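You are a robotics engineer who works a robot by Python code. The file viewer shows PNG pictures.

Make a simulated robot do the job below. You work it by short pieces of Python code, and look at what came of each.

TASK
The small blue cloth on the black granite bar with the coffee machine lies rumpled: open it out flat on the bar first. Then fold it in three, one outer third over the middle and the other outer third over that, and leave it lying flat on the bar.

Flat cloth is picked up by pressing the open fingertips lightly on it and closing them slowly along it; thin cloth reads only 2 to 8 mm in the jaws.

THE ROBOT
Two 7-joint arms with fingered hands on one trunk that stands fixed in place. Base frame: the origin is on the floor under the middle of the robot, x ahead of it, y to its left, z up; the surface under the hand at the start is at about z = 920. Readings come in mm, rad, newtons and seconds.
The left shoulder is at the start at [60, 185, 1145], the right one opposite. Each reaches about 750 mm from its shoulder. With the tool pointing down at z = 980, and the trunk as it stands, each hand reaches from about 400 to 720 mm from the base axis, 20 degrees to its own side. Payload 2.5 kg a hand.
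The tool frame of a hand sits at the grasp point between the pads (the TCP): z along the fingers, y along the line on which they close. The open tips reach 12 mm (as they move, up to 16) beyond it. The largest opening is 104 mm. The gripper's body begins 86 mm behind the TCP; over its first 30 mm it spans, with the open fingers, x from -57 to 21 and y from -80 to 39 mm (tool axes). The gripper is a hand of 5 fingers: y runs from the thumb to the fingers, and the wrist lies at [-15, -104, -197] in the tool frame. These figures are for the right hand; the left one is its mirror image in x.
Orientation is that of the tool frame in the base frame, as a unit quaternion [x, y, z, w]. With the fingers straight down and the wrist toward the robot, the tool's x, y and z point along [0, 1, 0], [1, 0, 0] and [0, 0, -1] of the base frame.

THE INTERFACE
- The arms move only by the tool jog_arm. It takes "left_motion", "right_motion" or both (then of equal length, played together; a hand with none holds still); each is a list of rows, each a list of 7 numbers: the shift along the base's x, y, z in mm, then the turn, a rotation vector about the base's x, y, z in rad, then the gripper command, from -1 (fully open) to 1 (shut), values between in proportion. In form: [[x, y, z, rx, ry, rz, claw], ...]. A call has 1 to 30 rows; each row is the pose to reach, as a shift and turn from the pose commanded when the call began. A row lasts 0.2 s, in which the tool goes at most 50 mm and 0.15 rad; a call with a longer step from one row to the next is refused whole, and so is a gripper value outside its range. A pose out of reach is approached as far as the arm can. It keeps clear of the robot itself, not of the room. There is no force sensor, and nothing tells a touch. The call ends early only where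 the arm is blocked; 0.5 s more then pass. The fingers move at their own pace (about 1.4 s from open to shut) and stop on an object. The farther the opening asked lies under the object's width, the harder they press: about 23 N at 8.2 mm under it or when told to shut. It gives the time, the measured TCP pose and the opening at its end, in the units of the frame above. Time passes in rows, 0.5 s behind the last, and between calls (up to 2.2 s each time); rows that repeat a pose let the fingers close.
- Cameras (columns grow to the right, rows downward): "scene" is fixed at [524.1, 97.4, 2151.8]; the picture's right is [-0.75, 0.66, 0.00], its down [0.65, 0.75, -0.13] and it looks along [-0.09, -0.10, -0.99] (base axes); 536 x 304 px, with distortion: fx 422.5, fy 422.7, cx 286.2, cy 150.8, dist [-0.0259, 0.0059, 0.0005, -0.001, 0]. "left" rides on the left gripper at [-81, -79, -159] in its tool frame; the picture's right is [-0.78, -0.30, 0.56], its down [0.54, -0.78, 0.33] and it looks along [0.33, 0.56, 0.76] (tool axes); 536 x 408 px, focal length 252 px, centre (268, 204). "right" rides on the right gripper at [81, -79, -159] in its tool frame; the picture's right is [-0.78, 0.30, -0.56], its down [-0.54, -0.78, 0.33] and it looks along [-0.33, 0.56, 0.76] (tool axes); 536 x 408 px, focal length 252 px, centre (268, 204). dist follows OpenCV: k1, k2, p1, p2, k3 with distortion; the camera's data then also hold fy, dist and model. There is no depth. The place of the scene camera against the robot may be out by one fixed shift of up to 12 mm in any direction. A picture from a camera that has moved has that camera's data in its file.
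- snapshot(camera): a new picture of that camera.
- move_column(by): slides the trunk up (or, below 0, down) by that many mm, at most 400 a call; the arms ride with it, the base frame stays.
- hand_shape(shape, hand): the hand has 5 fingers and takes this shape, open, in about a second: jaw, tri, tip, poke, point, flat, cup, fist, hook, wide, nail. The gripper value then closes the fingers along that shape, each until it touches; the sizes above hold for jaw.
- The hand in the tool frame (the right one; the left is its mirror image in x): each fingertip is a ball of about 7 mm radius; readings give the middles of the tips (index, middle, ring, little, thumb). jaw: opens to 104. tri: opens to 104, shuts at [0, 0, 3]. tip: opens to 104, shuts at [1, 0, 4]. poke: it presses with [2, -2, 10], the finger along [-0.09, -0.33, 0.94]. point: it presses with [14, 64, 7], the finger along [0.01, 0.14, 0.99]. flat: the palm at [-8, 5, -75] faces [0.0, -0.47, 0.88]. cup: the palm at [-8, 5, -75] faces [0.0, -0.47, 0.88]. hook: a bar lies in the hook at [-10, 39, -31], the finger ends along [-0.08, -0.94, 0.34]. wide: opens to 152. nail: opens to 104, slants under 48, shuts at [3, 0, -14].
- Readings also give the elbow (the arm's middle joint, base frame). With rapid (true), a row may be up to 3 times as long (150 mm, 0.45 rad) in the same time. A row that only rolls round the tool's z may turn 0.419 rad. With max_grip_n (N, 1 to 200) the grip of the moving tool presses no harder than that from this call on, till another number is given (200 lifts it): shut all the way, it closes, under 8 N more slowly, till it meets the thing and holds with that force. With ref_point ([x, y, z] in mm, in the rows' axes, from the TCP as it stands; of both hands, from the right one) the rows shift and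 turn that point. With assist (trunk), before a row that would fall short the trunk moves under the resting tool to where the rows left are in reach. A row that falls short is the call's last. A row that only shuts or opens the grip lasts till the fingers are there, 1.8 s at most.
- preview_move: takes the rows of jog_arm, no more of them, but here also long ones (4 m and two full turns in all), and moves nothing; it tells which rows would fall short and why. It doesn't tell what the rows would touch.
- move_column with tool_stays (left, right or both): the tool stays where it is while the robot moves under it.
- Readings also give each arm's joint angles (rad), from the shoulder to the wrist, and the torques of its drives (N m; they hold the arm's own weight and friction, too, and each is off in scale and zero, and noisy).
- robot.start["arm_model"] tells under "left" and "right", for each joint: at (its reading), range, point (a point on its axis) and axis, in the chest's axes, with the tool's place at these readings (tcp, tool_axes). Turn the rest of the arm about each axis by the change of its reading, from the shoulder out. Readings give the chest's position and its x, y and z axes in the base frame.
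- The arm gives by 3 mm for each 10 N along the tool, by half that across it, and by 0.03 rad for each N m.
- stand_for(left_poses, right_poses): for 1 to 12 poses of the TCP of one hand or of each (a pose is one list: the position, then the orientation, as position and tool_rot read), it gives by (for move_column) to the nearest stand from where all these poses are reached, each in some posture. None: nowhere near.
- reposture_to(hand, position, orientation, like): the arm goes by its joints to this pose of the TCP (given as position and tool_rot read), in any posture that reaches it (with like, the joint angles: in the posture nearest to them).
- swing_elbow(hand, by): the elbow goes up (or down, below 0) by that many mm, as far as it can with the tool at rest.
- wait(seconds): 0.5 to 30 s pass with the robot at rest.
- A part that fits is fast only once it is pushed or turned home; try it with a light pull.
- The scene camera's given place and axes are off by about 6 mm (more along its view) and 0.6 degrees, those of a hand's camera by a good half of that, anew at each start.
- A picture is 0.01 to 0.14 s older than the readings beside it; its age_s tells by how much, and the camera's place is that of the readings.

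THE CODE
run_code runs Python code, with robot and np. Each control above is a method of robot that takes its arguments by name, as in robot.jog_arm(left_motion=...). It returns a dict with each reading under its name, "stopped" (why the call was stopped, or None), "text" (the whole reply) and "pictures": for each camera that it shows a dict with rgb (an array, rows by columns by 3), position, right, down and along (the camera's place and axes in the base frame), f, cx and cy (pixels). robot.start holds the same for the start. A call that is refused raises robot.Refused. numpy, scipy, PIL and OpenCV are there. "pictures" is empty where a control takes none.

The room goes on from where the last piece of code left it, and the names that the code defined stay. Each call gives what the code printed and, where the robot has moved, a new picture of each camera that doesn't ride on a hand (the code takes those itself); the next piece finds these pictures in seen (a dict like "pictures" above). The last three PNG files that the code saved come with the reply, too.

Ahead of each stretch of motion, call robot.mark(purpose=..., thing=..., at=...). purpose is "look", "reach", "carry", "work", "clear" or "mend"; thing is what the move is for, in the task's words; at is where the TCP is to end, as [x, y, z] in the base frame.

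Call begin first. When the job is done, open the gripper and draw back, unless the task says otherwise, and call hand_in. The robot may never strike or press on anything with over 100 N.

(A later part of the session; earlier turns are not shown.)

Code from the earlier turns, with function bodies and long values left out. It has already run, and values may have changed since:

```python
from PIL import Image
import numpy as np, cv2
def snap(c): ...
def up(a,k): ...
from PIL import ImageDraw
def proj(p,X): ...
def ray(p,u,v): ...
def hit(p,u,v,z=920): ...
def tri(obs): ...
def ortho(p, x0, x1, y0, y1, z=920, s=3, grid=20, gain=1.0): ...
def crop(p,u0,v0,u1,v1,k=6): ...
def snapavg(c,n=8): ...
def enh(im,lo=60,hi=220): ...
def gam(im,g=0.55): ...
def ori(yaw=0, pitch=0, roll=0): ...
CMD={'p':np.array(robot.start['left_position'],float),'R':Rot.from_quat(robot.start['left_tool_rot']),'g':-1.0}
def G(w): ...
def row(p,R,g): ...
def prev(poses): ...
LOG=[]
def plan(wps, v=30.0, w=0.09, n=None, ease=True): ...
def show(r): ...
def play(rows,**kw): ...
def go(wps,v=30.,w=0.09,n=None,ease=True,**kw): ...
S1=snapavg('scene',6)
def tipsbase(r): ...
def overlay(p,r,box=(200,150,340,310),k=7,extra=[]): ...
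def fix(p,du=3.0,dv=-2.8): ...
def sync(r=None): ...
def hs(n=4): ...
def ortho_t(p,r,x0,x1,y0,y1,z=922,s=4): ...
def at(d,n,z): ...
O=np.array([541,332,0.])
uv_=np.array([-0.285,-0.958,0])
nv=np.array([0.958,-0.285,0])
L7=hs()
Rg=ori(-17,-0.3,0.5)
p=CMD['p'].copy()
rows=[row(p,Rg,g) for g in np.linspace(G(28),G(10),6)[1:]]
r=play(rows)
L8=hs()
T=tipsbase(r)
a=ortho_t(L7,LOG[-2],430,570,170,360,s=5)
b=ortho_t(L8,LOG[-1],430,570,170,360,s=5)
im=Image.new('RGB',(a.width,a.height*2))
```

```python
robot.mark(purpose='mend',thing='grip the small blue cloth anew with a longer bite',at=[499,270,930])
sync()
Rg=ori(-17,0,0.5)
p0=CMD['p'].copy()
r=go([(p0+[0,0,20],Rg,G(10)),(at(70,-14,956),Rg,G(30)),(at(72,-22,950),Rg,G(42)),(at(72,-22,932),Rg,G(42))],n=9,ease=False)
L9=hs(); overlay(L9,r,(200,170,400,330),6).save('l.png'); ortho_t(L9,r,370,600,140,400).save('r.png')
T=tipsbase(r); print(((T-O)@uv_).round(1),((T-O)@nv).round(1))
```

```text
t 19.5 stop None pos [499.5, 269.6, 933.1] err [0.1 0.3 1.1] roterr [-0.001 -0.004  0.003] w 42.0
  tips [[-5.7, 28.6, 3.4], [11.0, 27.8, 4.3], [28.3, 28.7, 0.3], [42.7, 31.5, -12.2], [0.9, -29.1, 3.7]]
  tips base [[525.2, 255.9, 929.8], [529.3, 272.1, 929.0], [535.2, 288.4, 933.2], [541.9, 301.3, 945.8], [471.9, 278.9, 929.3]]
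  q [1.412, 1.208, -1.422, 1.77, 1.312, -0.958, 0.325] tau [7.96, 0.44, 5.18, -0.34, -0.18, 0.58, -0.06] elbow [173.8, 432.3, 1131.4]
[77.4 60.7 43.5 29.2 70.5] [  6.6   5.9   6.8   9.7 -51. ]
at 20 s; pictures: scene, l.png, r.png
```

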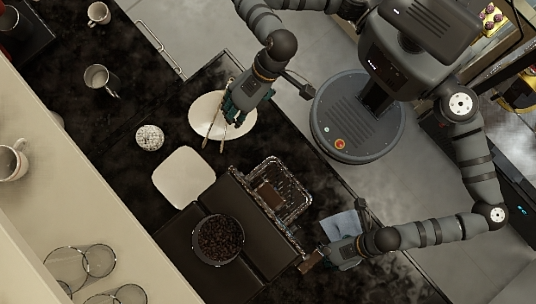

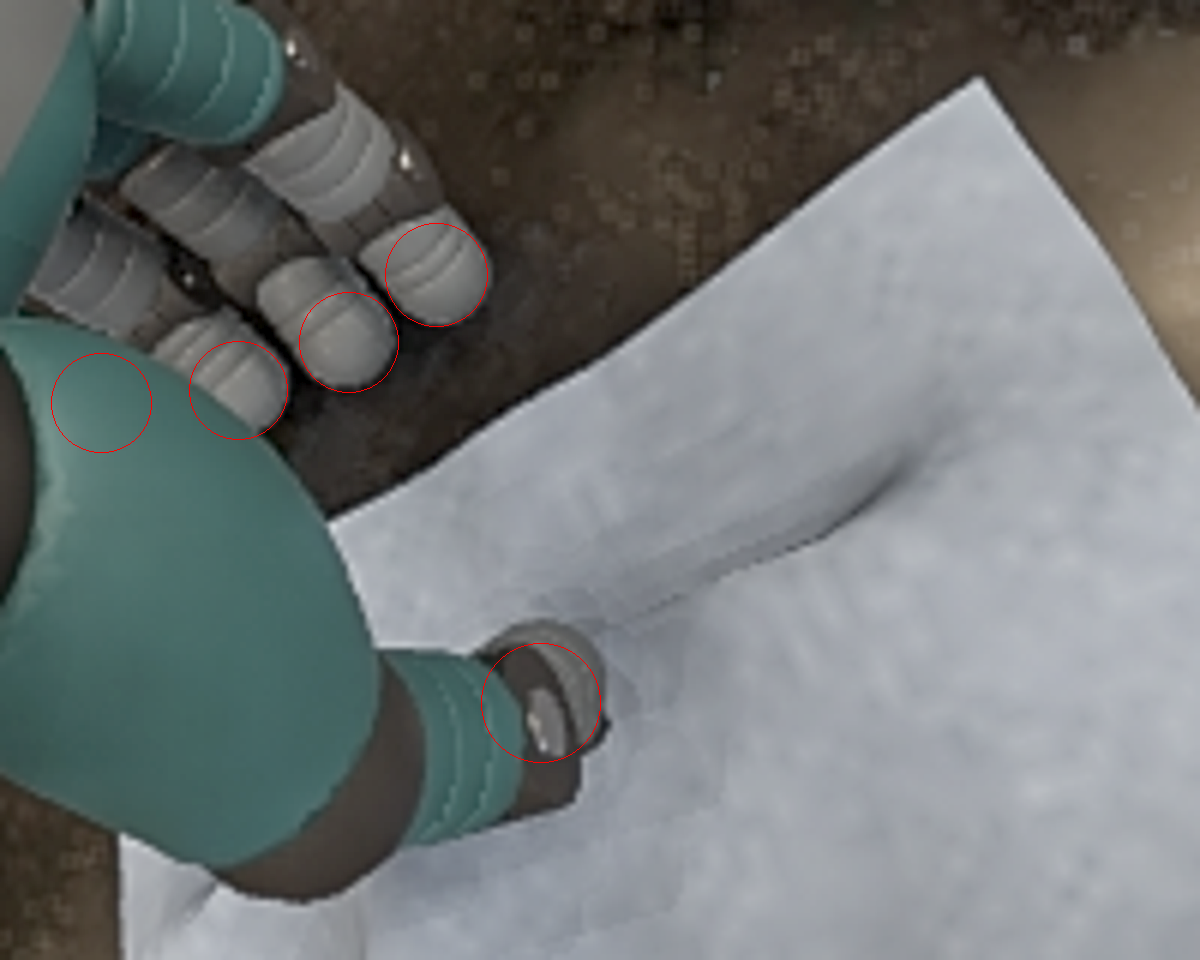

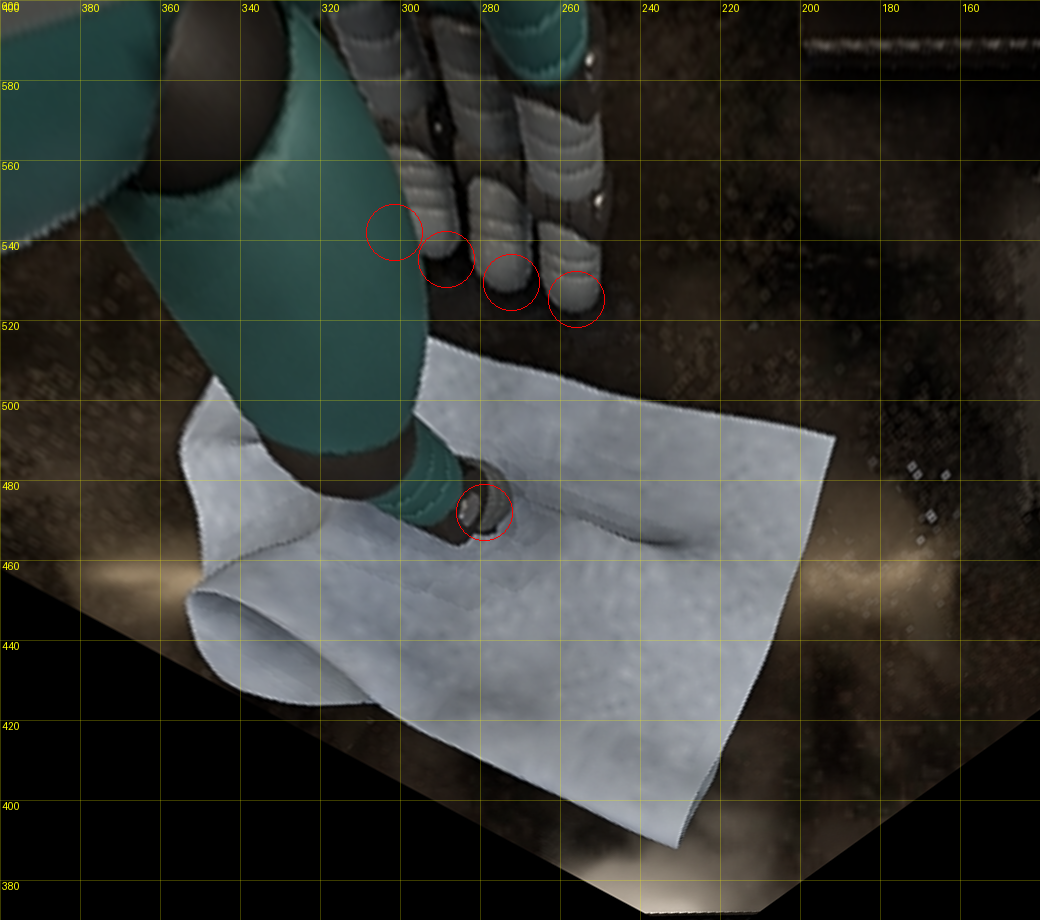

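```python
robot.mark(purpose='work',thing='pinch the far edge of the small blue cloth',at=[499,270,930])
p=CMD['p'].copy()
def P_(z): return np.array([p[0],p[1],z])
rows=[row(P_(929),ori(-17,0,0.5),G(42)),row(P_(927.5),ori(-17,-0.3,0.5),G(42))]
for w,z,pt in [(38,927.3,-0.5),(34,927,-0.8),(30,926.8,-1.1),(26,926.5,-1.5),(22,926.2,-2)]:
    rows.append(row(P_(z),ori(-17,pt,0.5),G(w)))
r=play(rows)
L10=hs(); overlay(L10,r,(200,170,400,330),6).save('l.png'); ortho_t(L10,r,370,600,140,400).save('r.png')
T=tipsbase(r); print(((T-O)@uv_).round(1),((T-O)@nv).round(1))
```

```text
t 21.4 stop None pos [501.2, 268.5, 931.7] err [ 1.8 -0.8  5.5] roterr [0.004 0.003 0.003] w 25.7
  tips [[-6.2, 16.4, 4.2], [10.7, 17.8, 3.5], [28.3, 15.6, -0.7], [42.7, 18.4, -12.6], [0.2, -17.7, 1.8]]
  tips base [[515.2, 257.8, 927.9], [521.4, 273.6, 928.9], [524.3, 291.1, 933.2], [530.7, 304.0, 945.4], [484.4, 273.8, 929.4]]
  q [1.396, 1.218, -1.419, 1.785, 1.29, -0.923, 0.337] tau [3.49, 0.93, 2.37, -0.36, -0.27, 0.33, -0.04] elbow [170.3, 432.8, 1129.5]
[78.4 61.5 44.  29.7 71.9] [ -3.5  -2.1  -4.3  -1.9 -37.7]
at 21 s; pictures: scene, l.png, r.png
```

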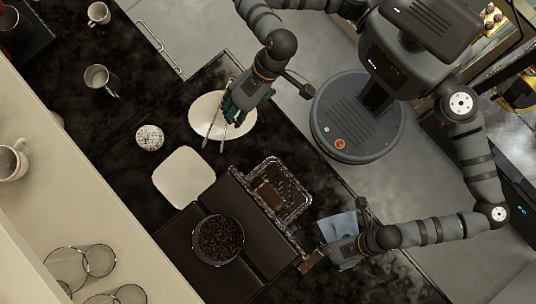

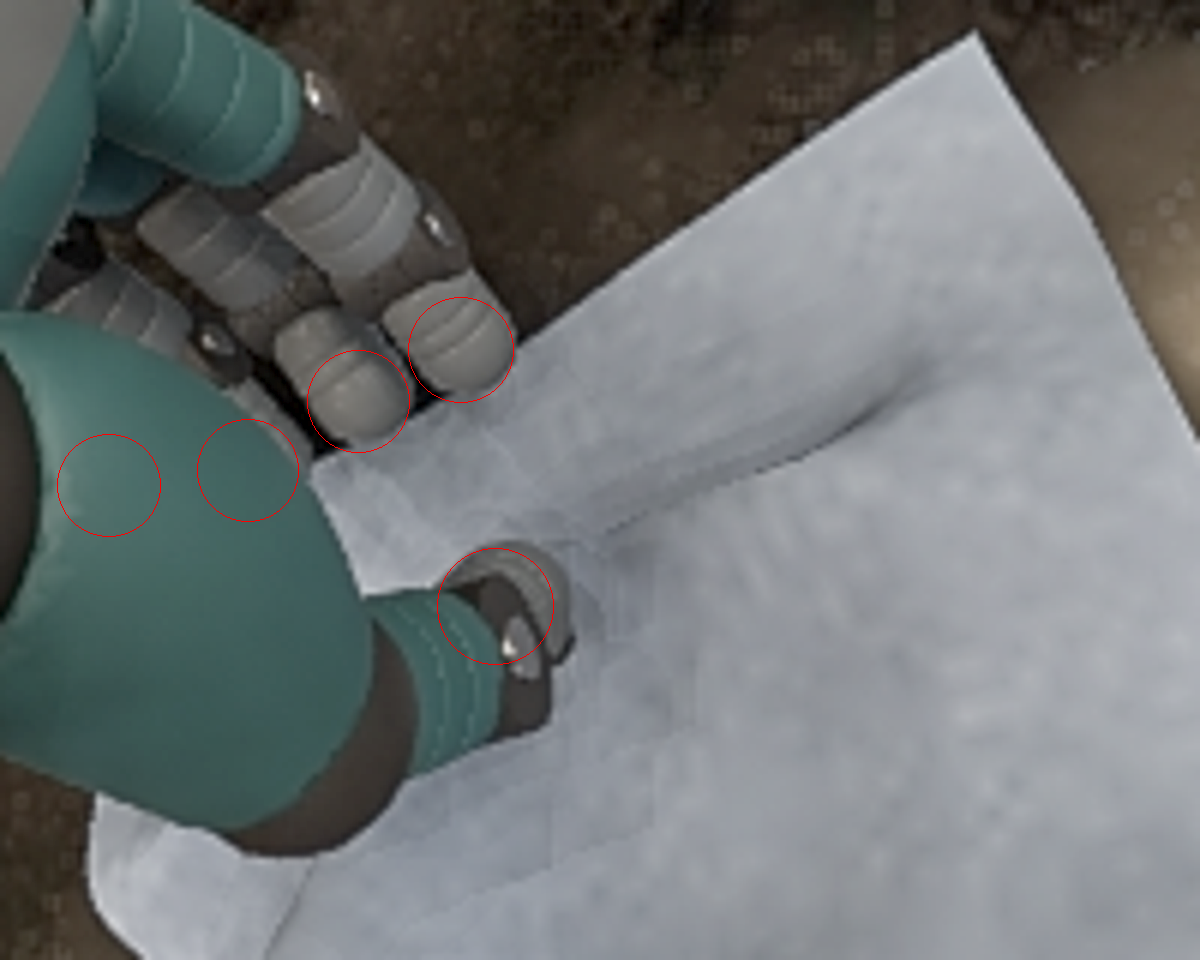

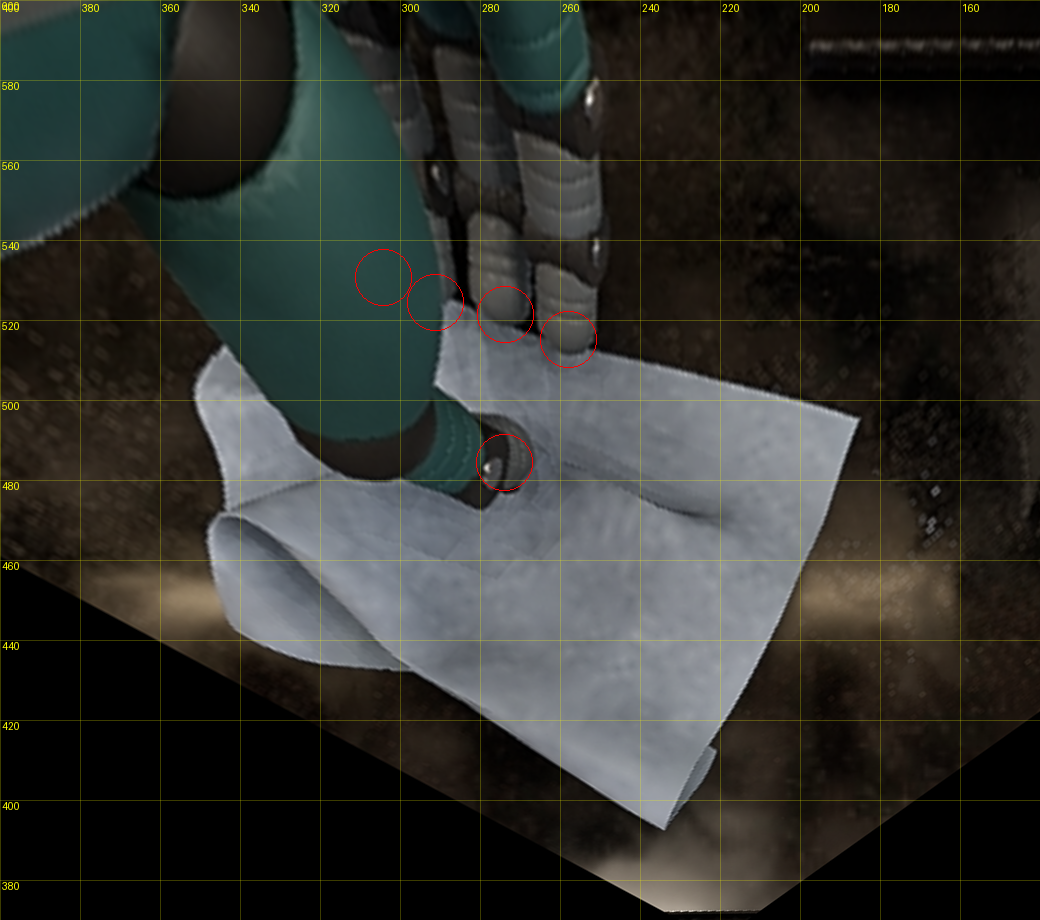

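```python
rows=[]
for w,z,pt in [(18,926.2,-2.5),(15,926,-3),(12,925.8,-3.5),(9,925.6,-4),(6,925.5,-4.5)]:
    rows.append(row(P_(z),ori(-17,pt,0.5),G(w)))
r=play(rows)
L11=hs(); overlay(L11,r,(200,170,400,330),6).save('l.png'); ortho_t(L11,r,370,600,140,400).save('r.png')
T=tipsbase(r); print(((T-O)@uv_).round(1),((T-O)@nv).round(1))
```

```text
t 22.9 stop None pos [501.8, 267.7, 932.0] err [ 2.4 -1.6  6.5] roterr [-0.004 -0.011  0.001] w 7.5
  tips [[-6.2, 8.9, 3.3], [10.8, 8.8, 2.7], [28.2, 4.6, 1.3], [42.4, 6.5, -11.8], [-0.4, -4.9, 0.4]]
  tips base [[508.8, 259.1, 929.5], [513.6, 275.4, 930.2], [514.5, 293.3, 931.3], [519.3, 306.6, 944.7], [497.1, 268.7, 931.2]]
  q [1.367, 1.257, -1.419, 1.822, 1.253, -0.843, 0.36] tau [3.74, 0.65, 2.14, -0.04, -0.02, -0.04, -0.11] elbow [160.6, 435.5, 1126.1]
[79.  62.  44.6 30.5 73.1] [-10.1 -10.2 -14.4 -13.6 -24.1]
at 23 s; pictures: scene, l.png, r.png
```

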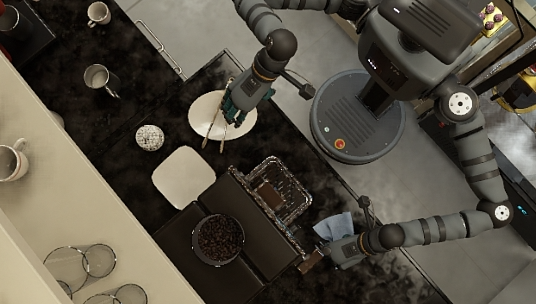

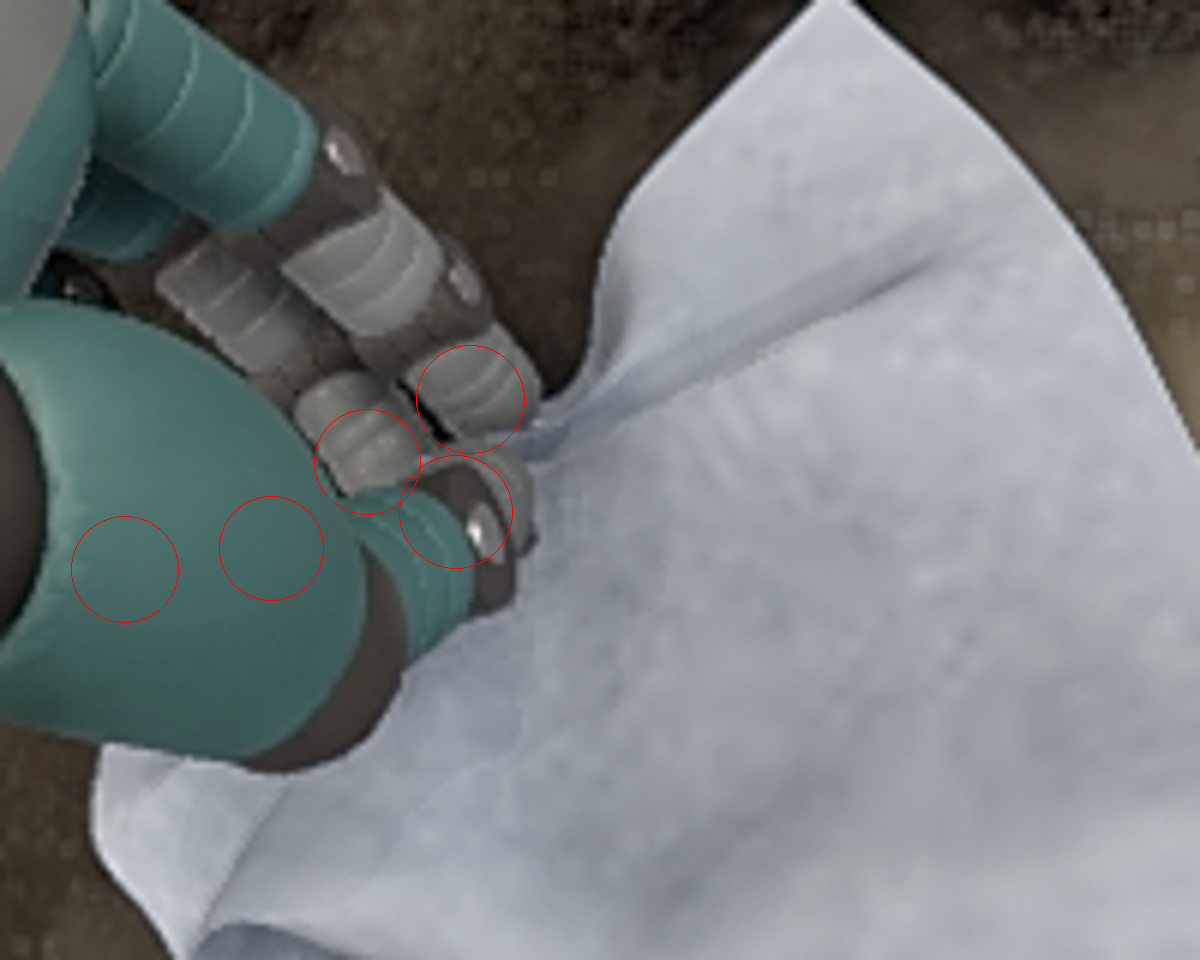

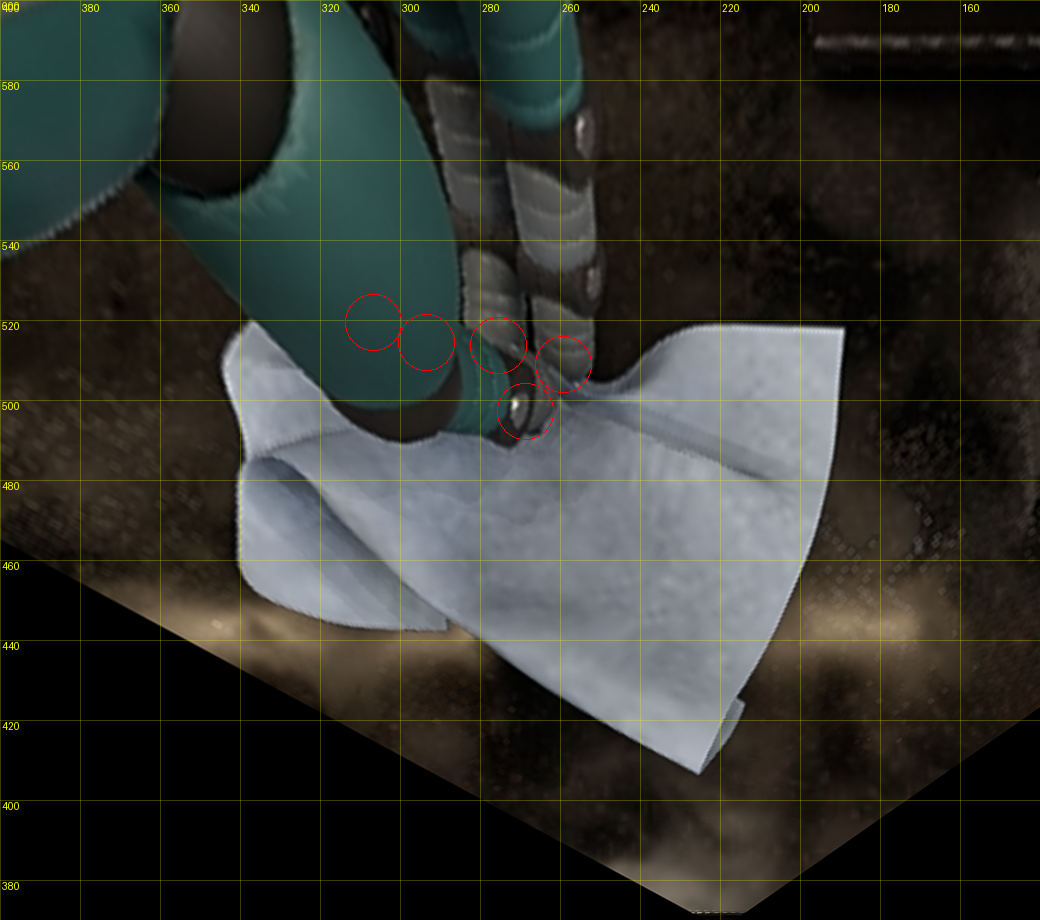

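```python
Rg=ori(-17,-4.5,0.5)
r=play([row(P_(927),Rg,1),row(P_(928),Rg,1)])
robot.mark(purpose='work',thing='lift the small blue cloth to open it out',at=[470,375,1085])
r=go([((498,280,950),Rg,1),((482,345,1010),ori(-8,-3,0),1),((470,375,1085),ori(0,0,0),1)],v=20)
L12=hs(); S12=snapavg('scene',4); R12=snapavg('right',3)
gam(up(L12['rgb'],3),0.7).save('l.png'); gam(crop(S12,270,170,420,304,8)).save('s.png'); gam(up(R12['rgb'],2),0.7).save('r.png')
```

```text
t 24.4 stop None pos [501.5, 268.2, 932.3] err [ 2.1 -1.1  4.3] roterr [-0.004 -0.008 -0.002] w 1.6
  tips [[-1.2, 9.6, 4.1], [10.5, 5.6, 2.6], [26.7, 0.7, 0.9], [42.8, 4.3, -12.4], [1.5, -4.0, 0.9]]
  tips base [[510.6, 264.2, 929.0], [510.1, 276.5, 930.3], [510.1, 293.5, 931.7], [517.1, 308.1, 945.3], [498.2, 270.8, 931.1]]
  q [1.368, 1.257, -1.417, 1.826, 1.255, -0.848, 0.36] tau [4.35, 2.26, 2.9, -0.58, -0.34, -0.11, -0.16] elbow [160.6, 435.5, 1126.1]
t 27.4 stop None pos [470.4, 375.1, 1083.8] err [ 0.4  0.1 -1.2] roterr [ 0.003  0.    -0.006] w 0.9
  tips [[-4.0, 8.5, 5.1], [11.2, 5.0, 2.9], [27.4, -0.6, 1.1], [43.5, 3.2, -11.8], [0.0, -3.5, 1.0]]
  tips base [[478.9, 371.1, 1078.7], [475.5, 386.3, 1080.9], [470.0, 402.5, 1082.8], [473.8, 418.5, 1095.7], [466.9, 375.1, 1082.8]]
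  q [1.702, 1.328, -1.22, 1.632, 1.44, -1.426, 0.288] tau [7.26, -1.73, 5.13, -0.45, -0.23, 0.72, -0.03] elbow [146.6, 442.4, 1164.9]
at 29 s; pictures: scene, l.png, s.png, r.png
```

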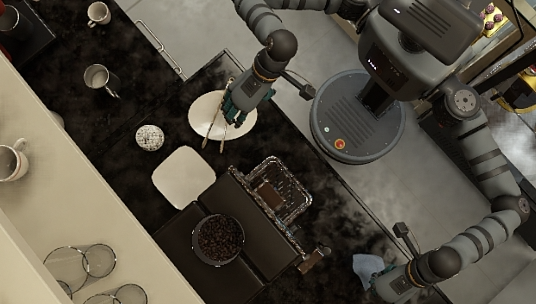

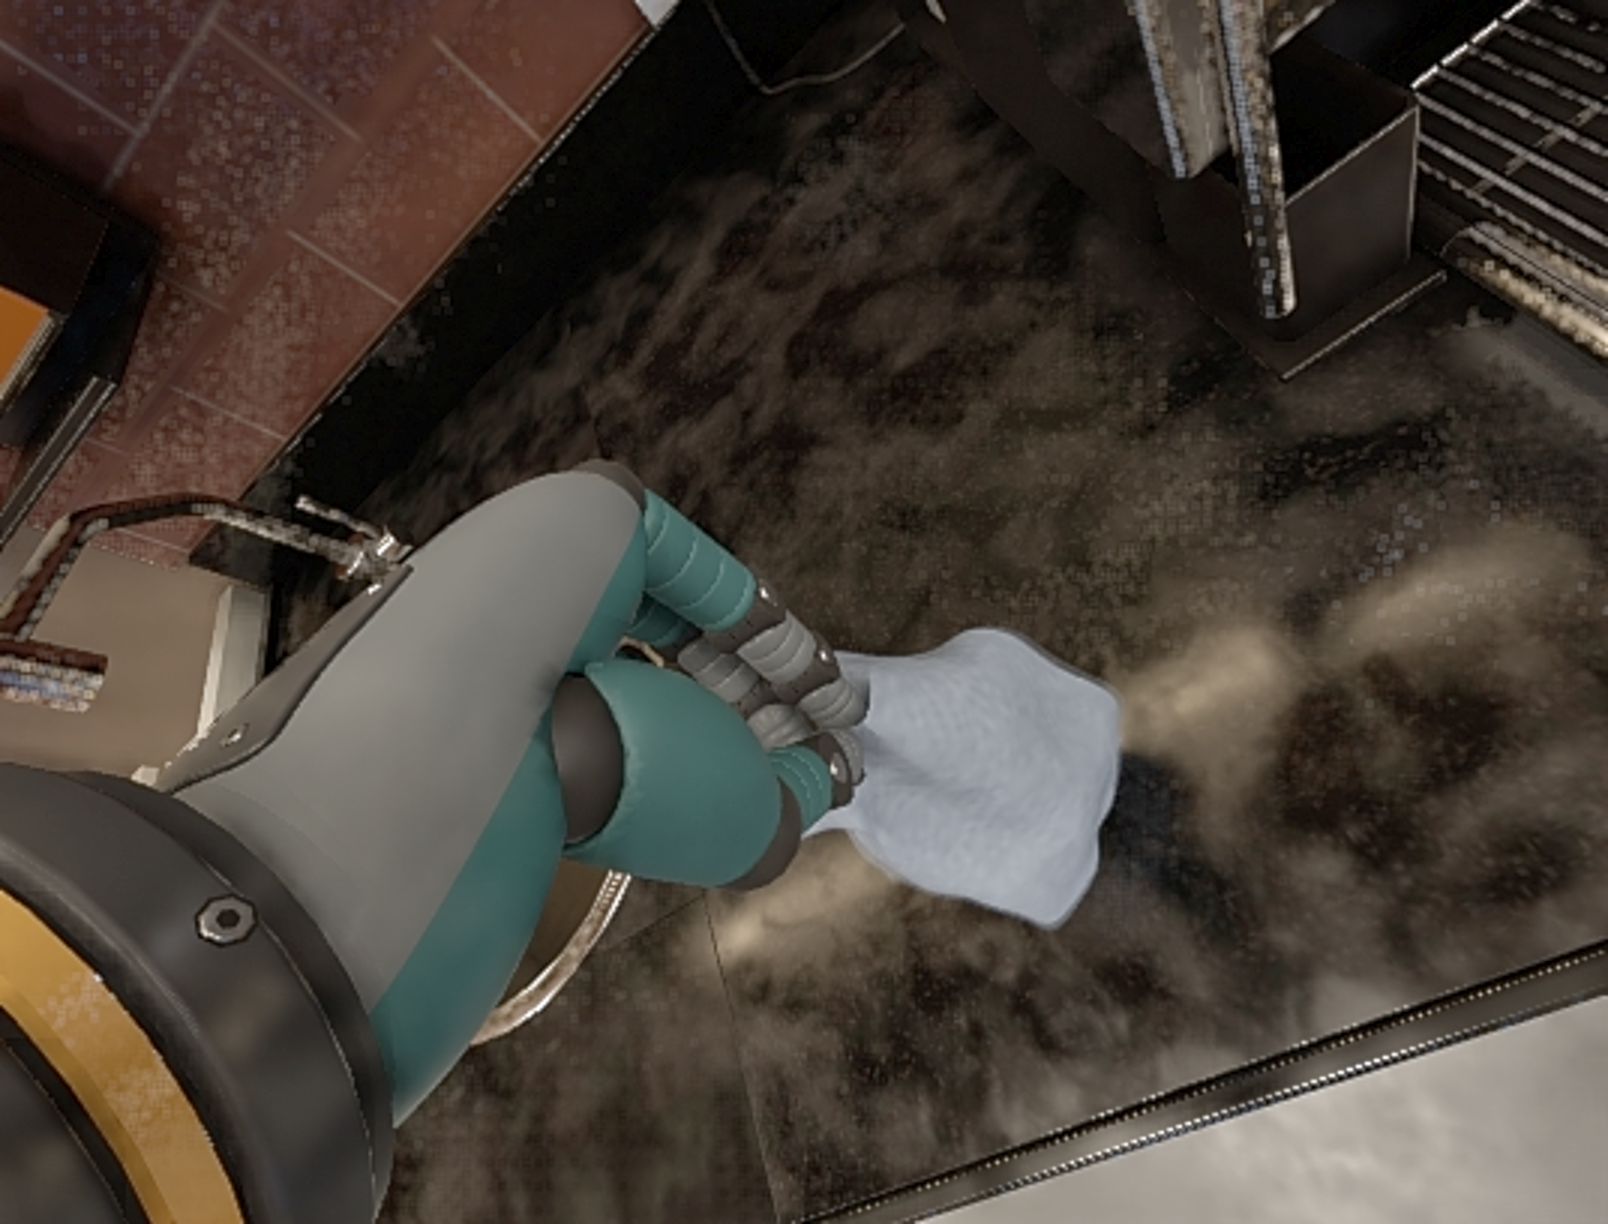

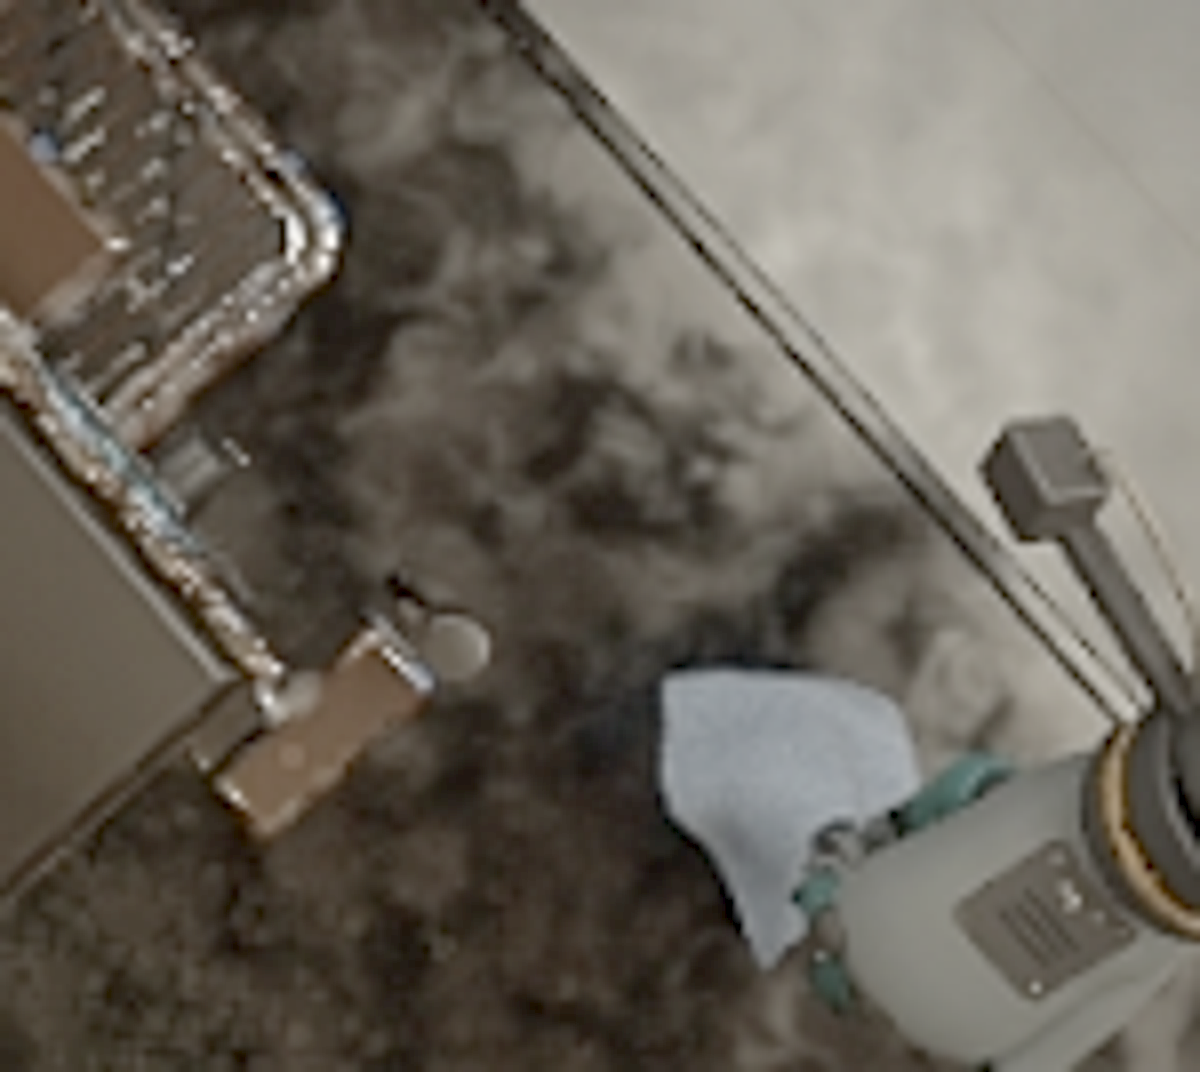

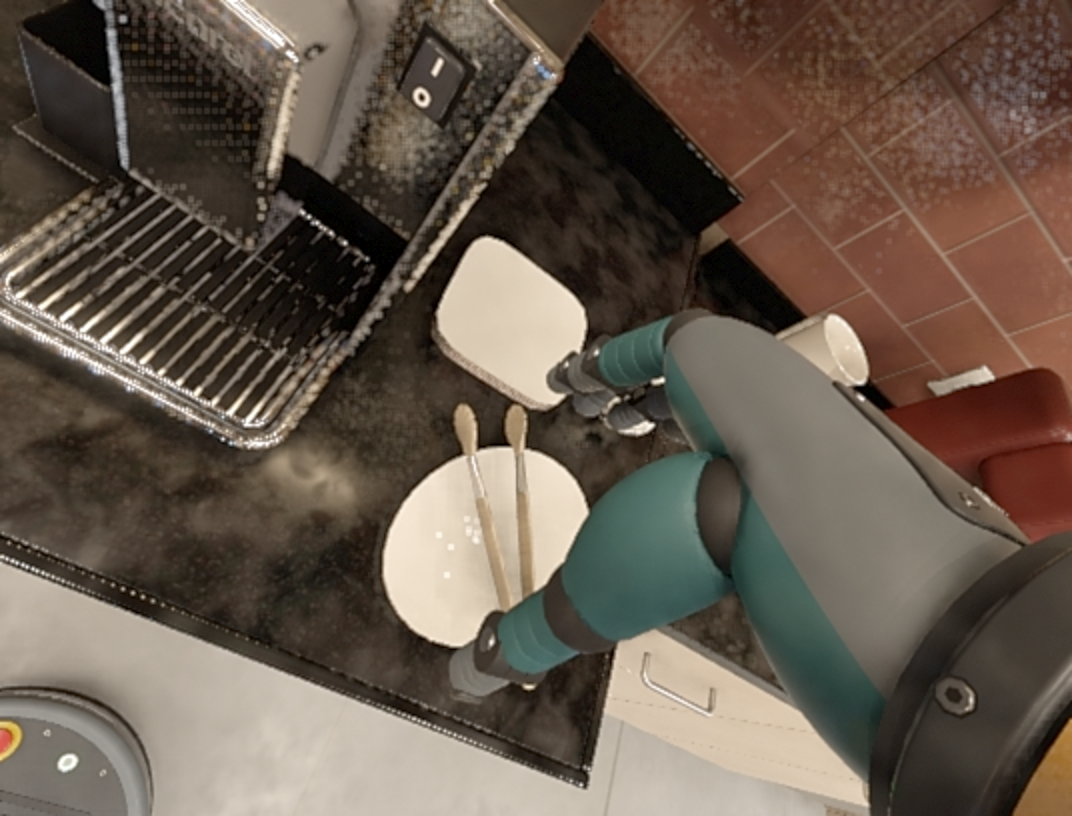

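```python
L12=hs(3); S12=snapavg('scene',4)
enh(crop(L12,240,190,390,325,8),30,200).save('l.png')
# scene camera shift, from the first cloth corners
for a,X in [((270+497/9-.5,190+735/9-.5),(571,309,922)),((270+403/9-.5,190+225/9-.5),(492,171.5,922)),((270+755/9-.5,190+215/9-.5),(405,239,928))]:
    print(np.array(X)-hit(S1,*a,X[2]))
gam(ortho(S12,330,620,200,520,s=3),0.7).save('s.png')
```

```text
[8.85687523 2.05123861 0.        ]
[13.19781049  3.02580798  0.        ]
[12.53719195 -0.80820835  0.        ]
at 29 s; pictures: l.png, s.png
```

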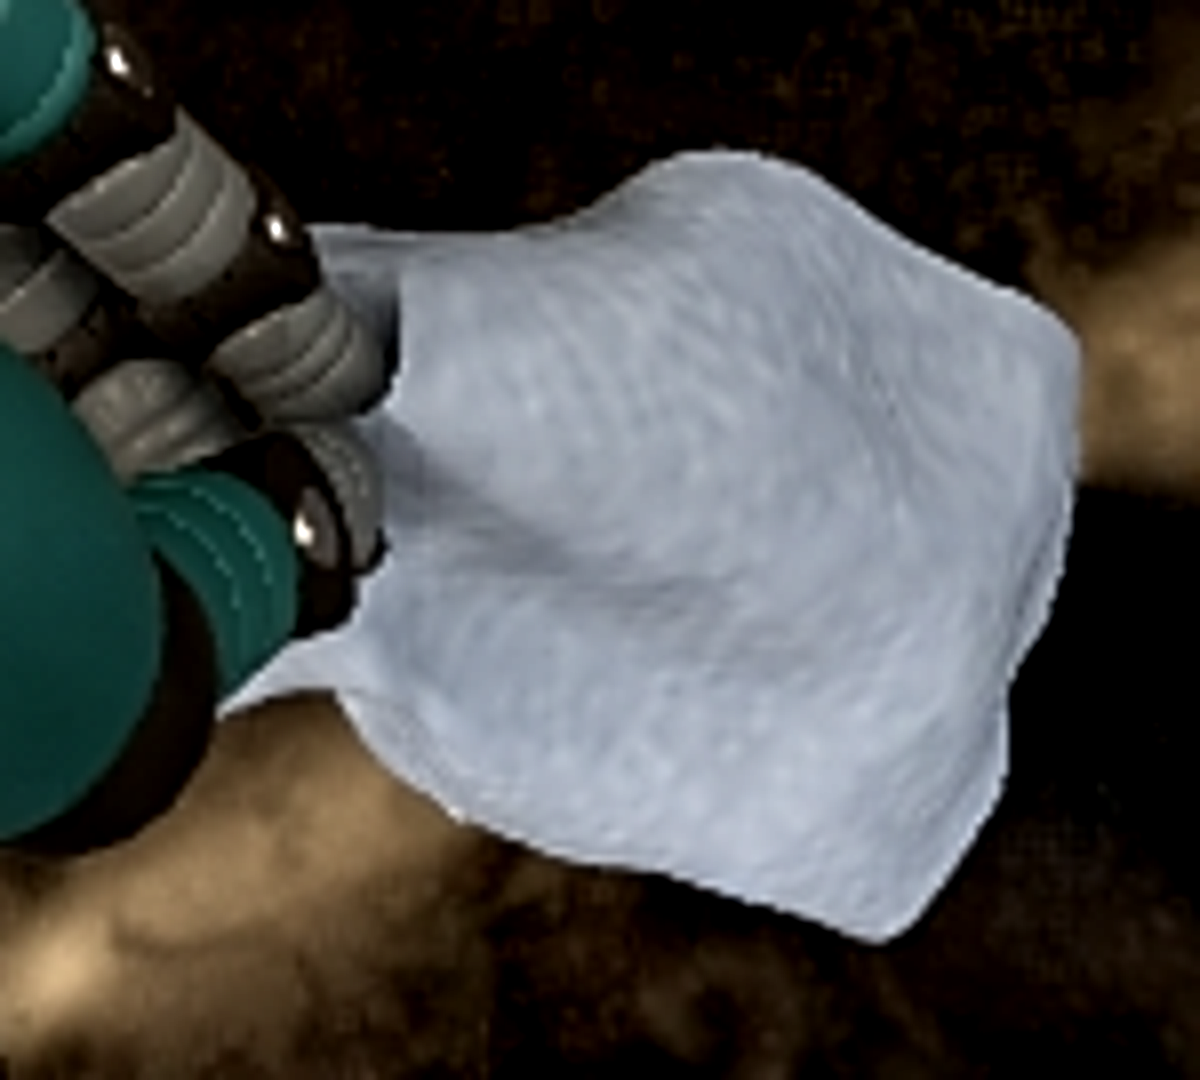

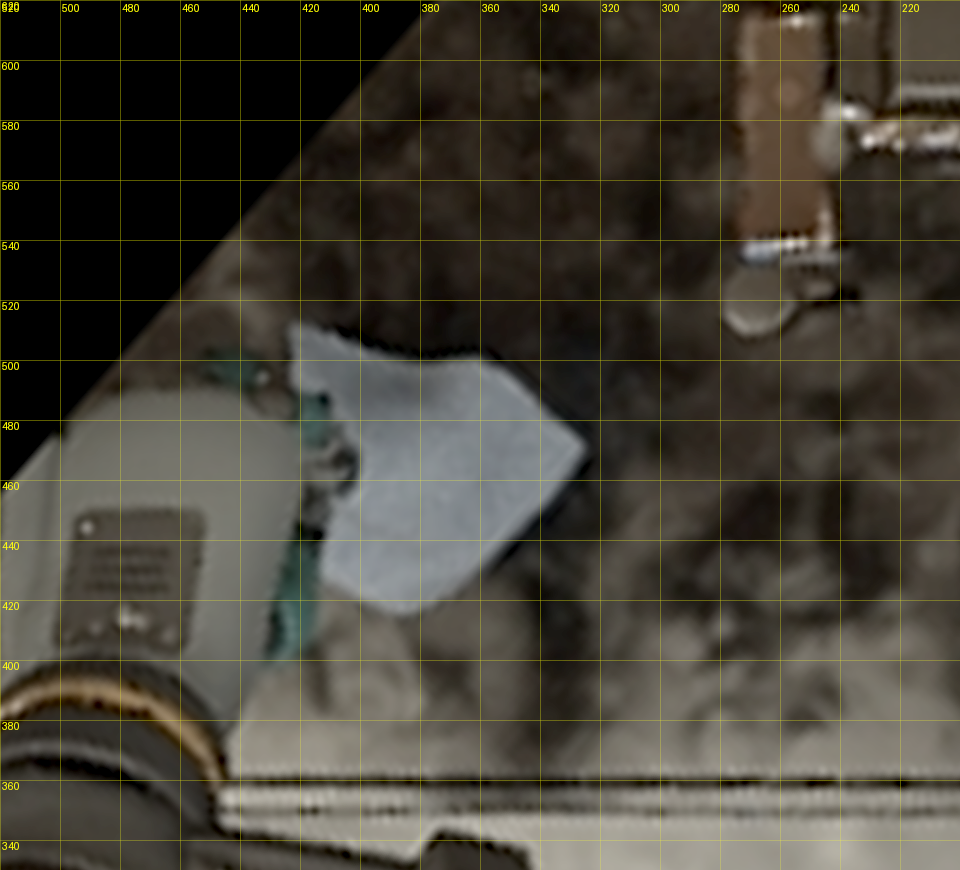

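```python
def sfix(p):
    q=dict(p); q['position']=p['position']+np.array([12,1.5,0]); return q
Sf=sfix(S12)
sc={'A':(765,968),'B':(665,805),'C':(662,678),'D':(880,695),'E':(915,780)}
im=enh(crop(L12,240,190,390,325,8),30,200); d=ImageDraw.Draw(im)
for k,(u,v) in sc.items():
    for z in range(920,1100,20):
        X=hit(Sf,270+u/8-.5,170+v/8-.5,z); a,b=proj(L12,X)[0]; a=(a+.5-240)*8; b=(b+.5-190)*8
        d.ellipse([a-3,b-3,a+3,b+3],fill=(255,0,0)); d.text((a+4,b),f'{k}{z}',fill=(255,255,0))
im.save('l.png')
```

```text
at 29 s; pictures: l.png
```

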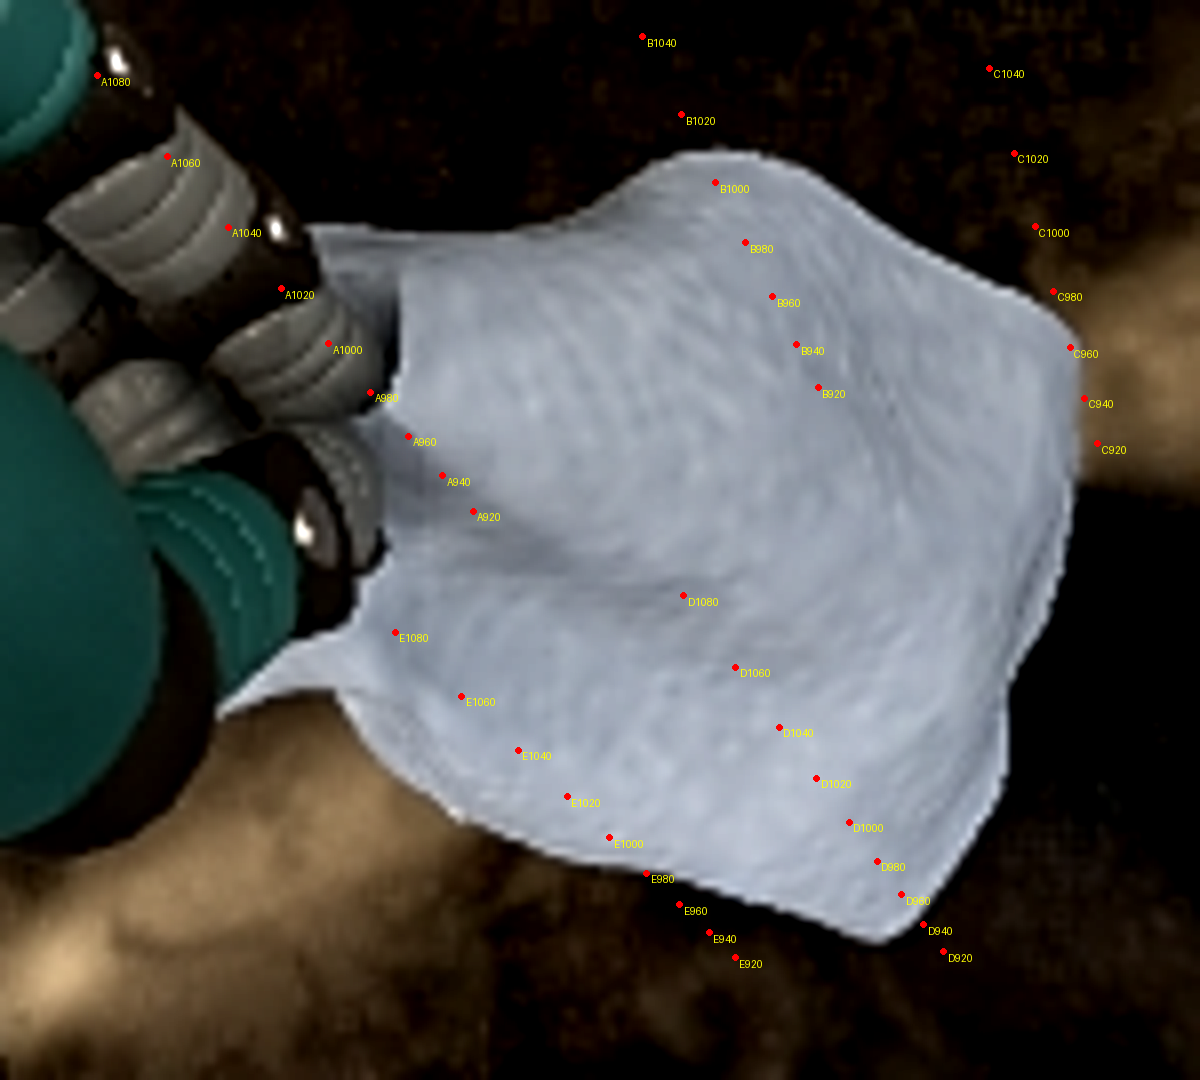

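```python
robot.mark(purpose='work',thing='lift the small blue cloth until it hangs free',at=[430,385,1130])
r=go([((430,385,1130),ori(0,0,0),1)],v=18)
L13=hs(3); S13=sfix(snapavg('scene',4))
def epi(L,S,sc,box=(240,190,390,325),k=8):
    im=enh(crop(L,*box,k),30,200); d=ImageDraw.Draw(im)
    for n,(u,v) in sc.items():
        for z in range(920,1140,20):
            X=hit(S,270+u/8-.5,170+v/8-.5,z); a,b=proj(L,X)[0]; a=(a+.5-box[0])*k; b=(b+.5-box[1])*k
            d.ellipse([a-3,b-3,a+3,b+3],fill=(255,0,0)); d.text((a+4,b),f'{n}{z}',fill=(255,255,0))
    return im
enh(crop(L13,240,190,390,325,8),30,200).save('l.png'); gam(crop(S13,270,170,420,304,8)).save('s.png')
```

```text
t 30.2 stop None pos [431.7, 385.4, 1128.9] err [ 1.7  0.4 -1.1] roterr [ 0.003  0.    -0.006] w 0.9
  tips [[-4.0, 8.5, 5.1], [11.2, 5.0, 2.9], [27.4, -0.6, 1.1], [43.5, 3.2, -11.8], [0.0, -3.5, 1.0]]
  tips base [[440.2, 381.4, 1123.8], [436.8, 396.6, 1126.0], [431.3, 412.8, 1127.9], [435.1, 428.8, 1140.8], [428.2, 385.4, 1127.9]]
  q [1.799, 1.377, -1.136, 1.662, 1.494, -1.599, 0.262] tau [6.17, -2.44, 4.86, -0.52, -0.22, 0.72, -0.02] elbow [126.0, 446.7, 1174.6]
at 31 s; pictures: scene, l.png, s.png
```

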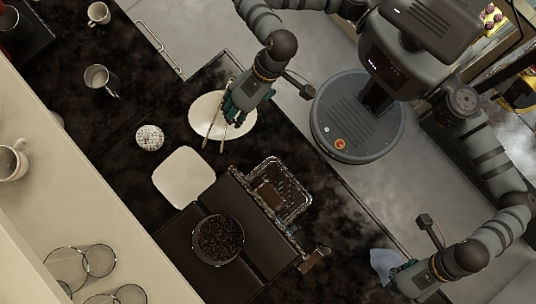

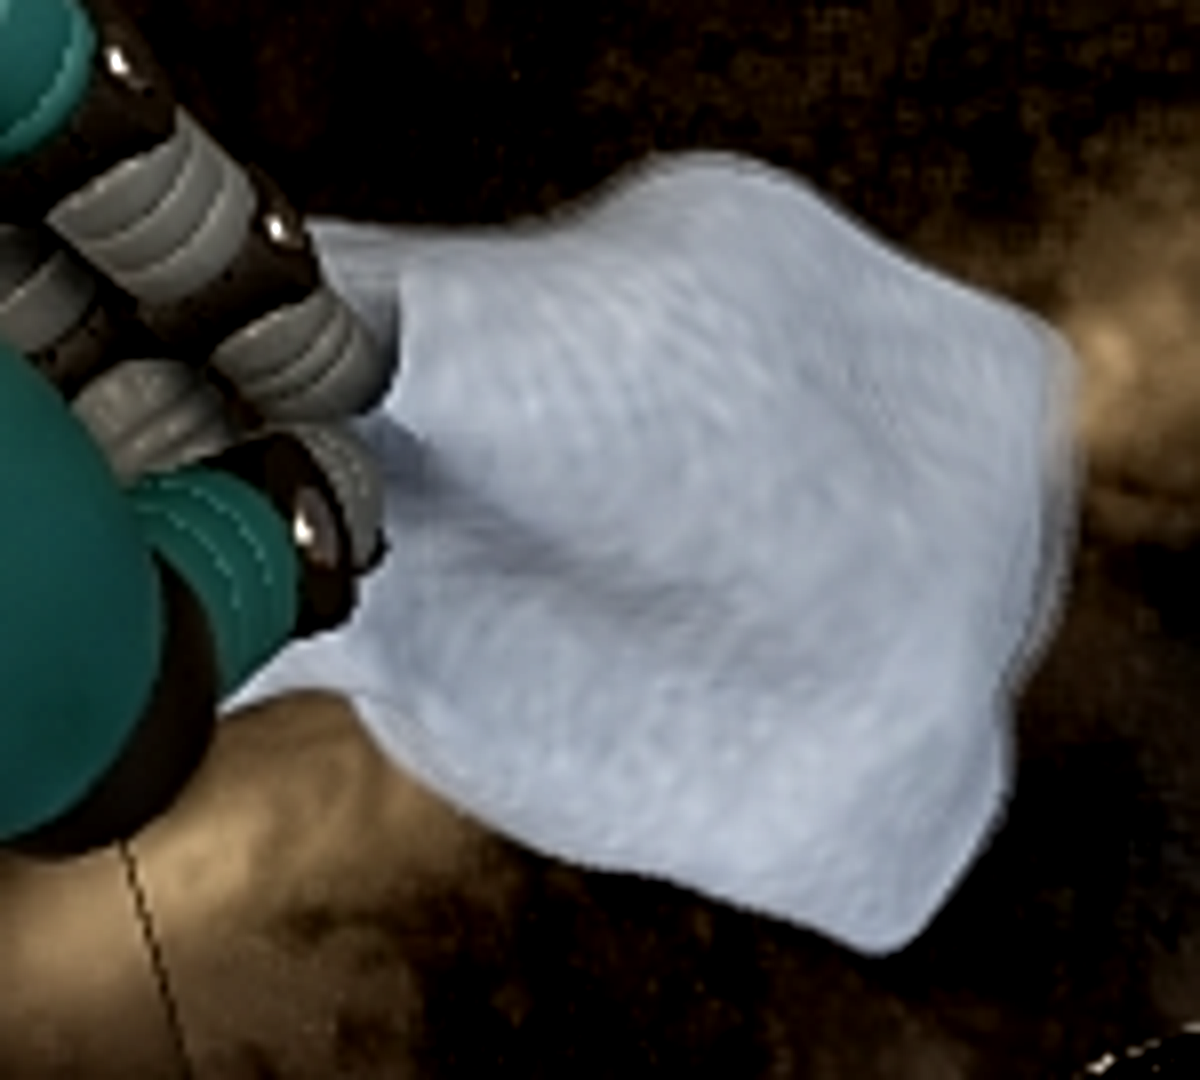

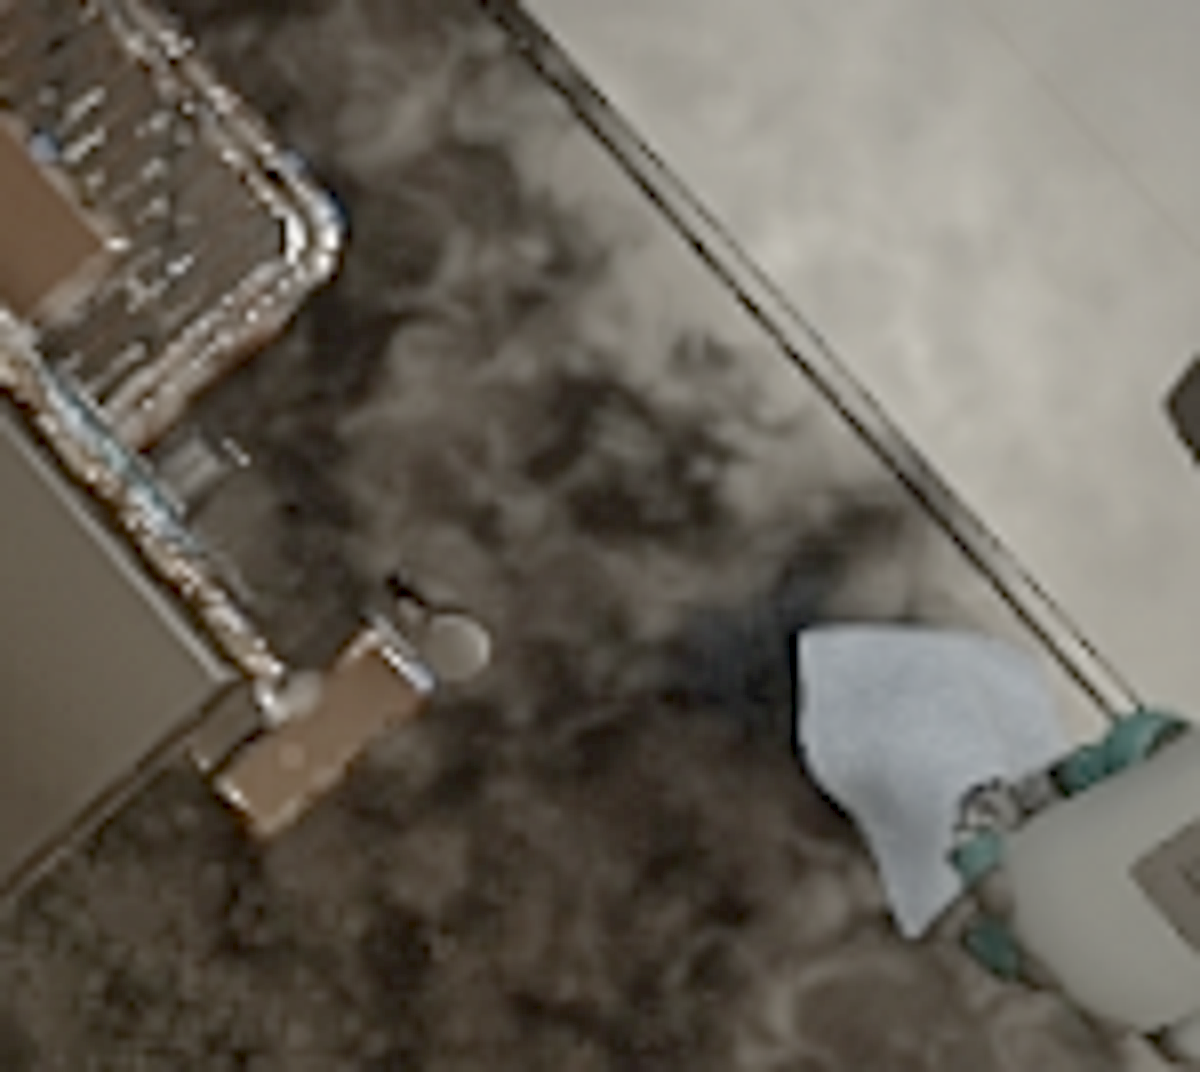

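```python
sync()
prev([((400,385,1090),ori(0)),((520,385,995),ori(0)),((580,385,940),ori(0,-10))])
robot.mark(purpose='work',thing='lay the small blue cloth out flat on the bar',at=[578,385,940])
r=go([((405,385,1092),ori(0),1),((455,385,1048),ori(0,-3),1),((515,385,995),ori(0,-6),1),((555,385,957),ori(0,-9),1),((578,385,940),ori(0,-10),1)],v=18)
L14=hs(3); S14=sfix(snapavg('scene',4))
gam(up(L14['rgb'],3),0.7).save('l.png'); gam(ortho(S14,350,640,230,520,s=3),0.7).save('s.png')
```

```text
every row is in reach
left fingertips at the last pose, as now bent (base frame): [[589.0, 381.0, 937.0], [585.0, 396.0, 938.0], [580.0, 412.0, 939.0], [580.0, 428.0, 952.0], [576.0, 385.0, 938.0]]
t 35.4 stop None pos [577.2, 384.4, 940.4] err [-0.8 -0.6  0.4] roterr [-0.     0.005  0.001] w 0.9
  tips [[-4.0, 8.5, 5.1], [11.2, 5.0, 2.9], [27.4, -0.6, 1.1], [43.5, 3.2, -11.8], [0.0, -3.5, 1.0]]
  tips base [[586.4, 380.4, 936.8], [582.6, 395.6, 938.4], [576.8, 411.8, 939.2], [578.3, 427.9, 952.6], [573.9, 384.4, 938.8]]
  q [1.424, 1.175, -1.461, 1.363, 1.312, -0.731, 0.284] tau [8.87, 1.45, 5.58, 0.15, -0.23, 0.97, 0.02] elbow [182.8, 427.6, 1127.4]
at 35 s; pictures: scene, l.png, s.png
```

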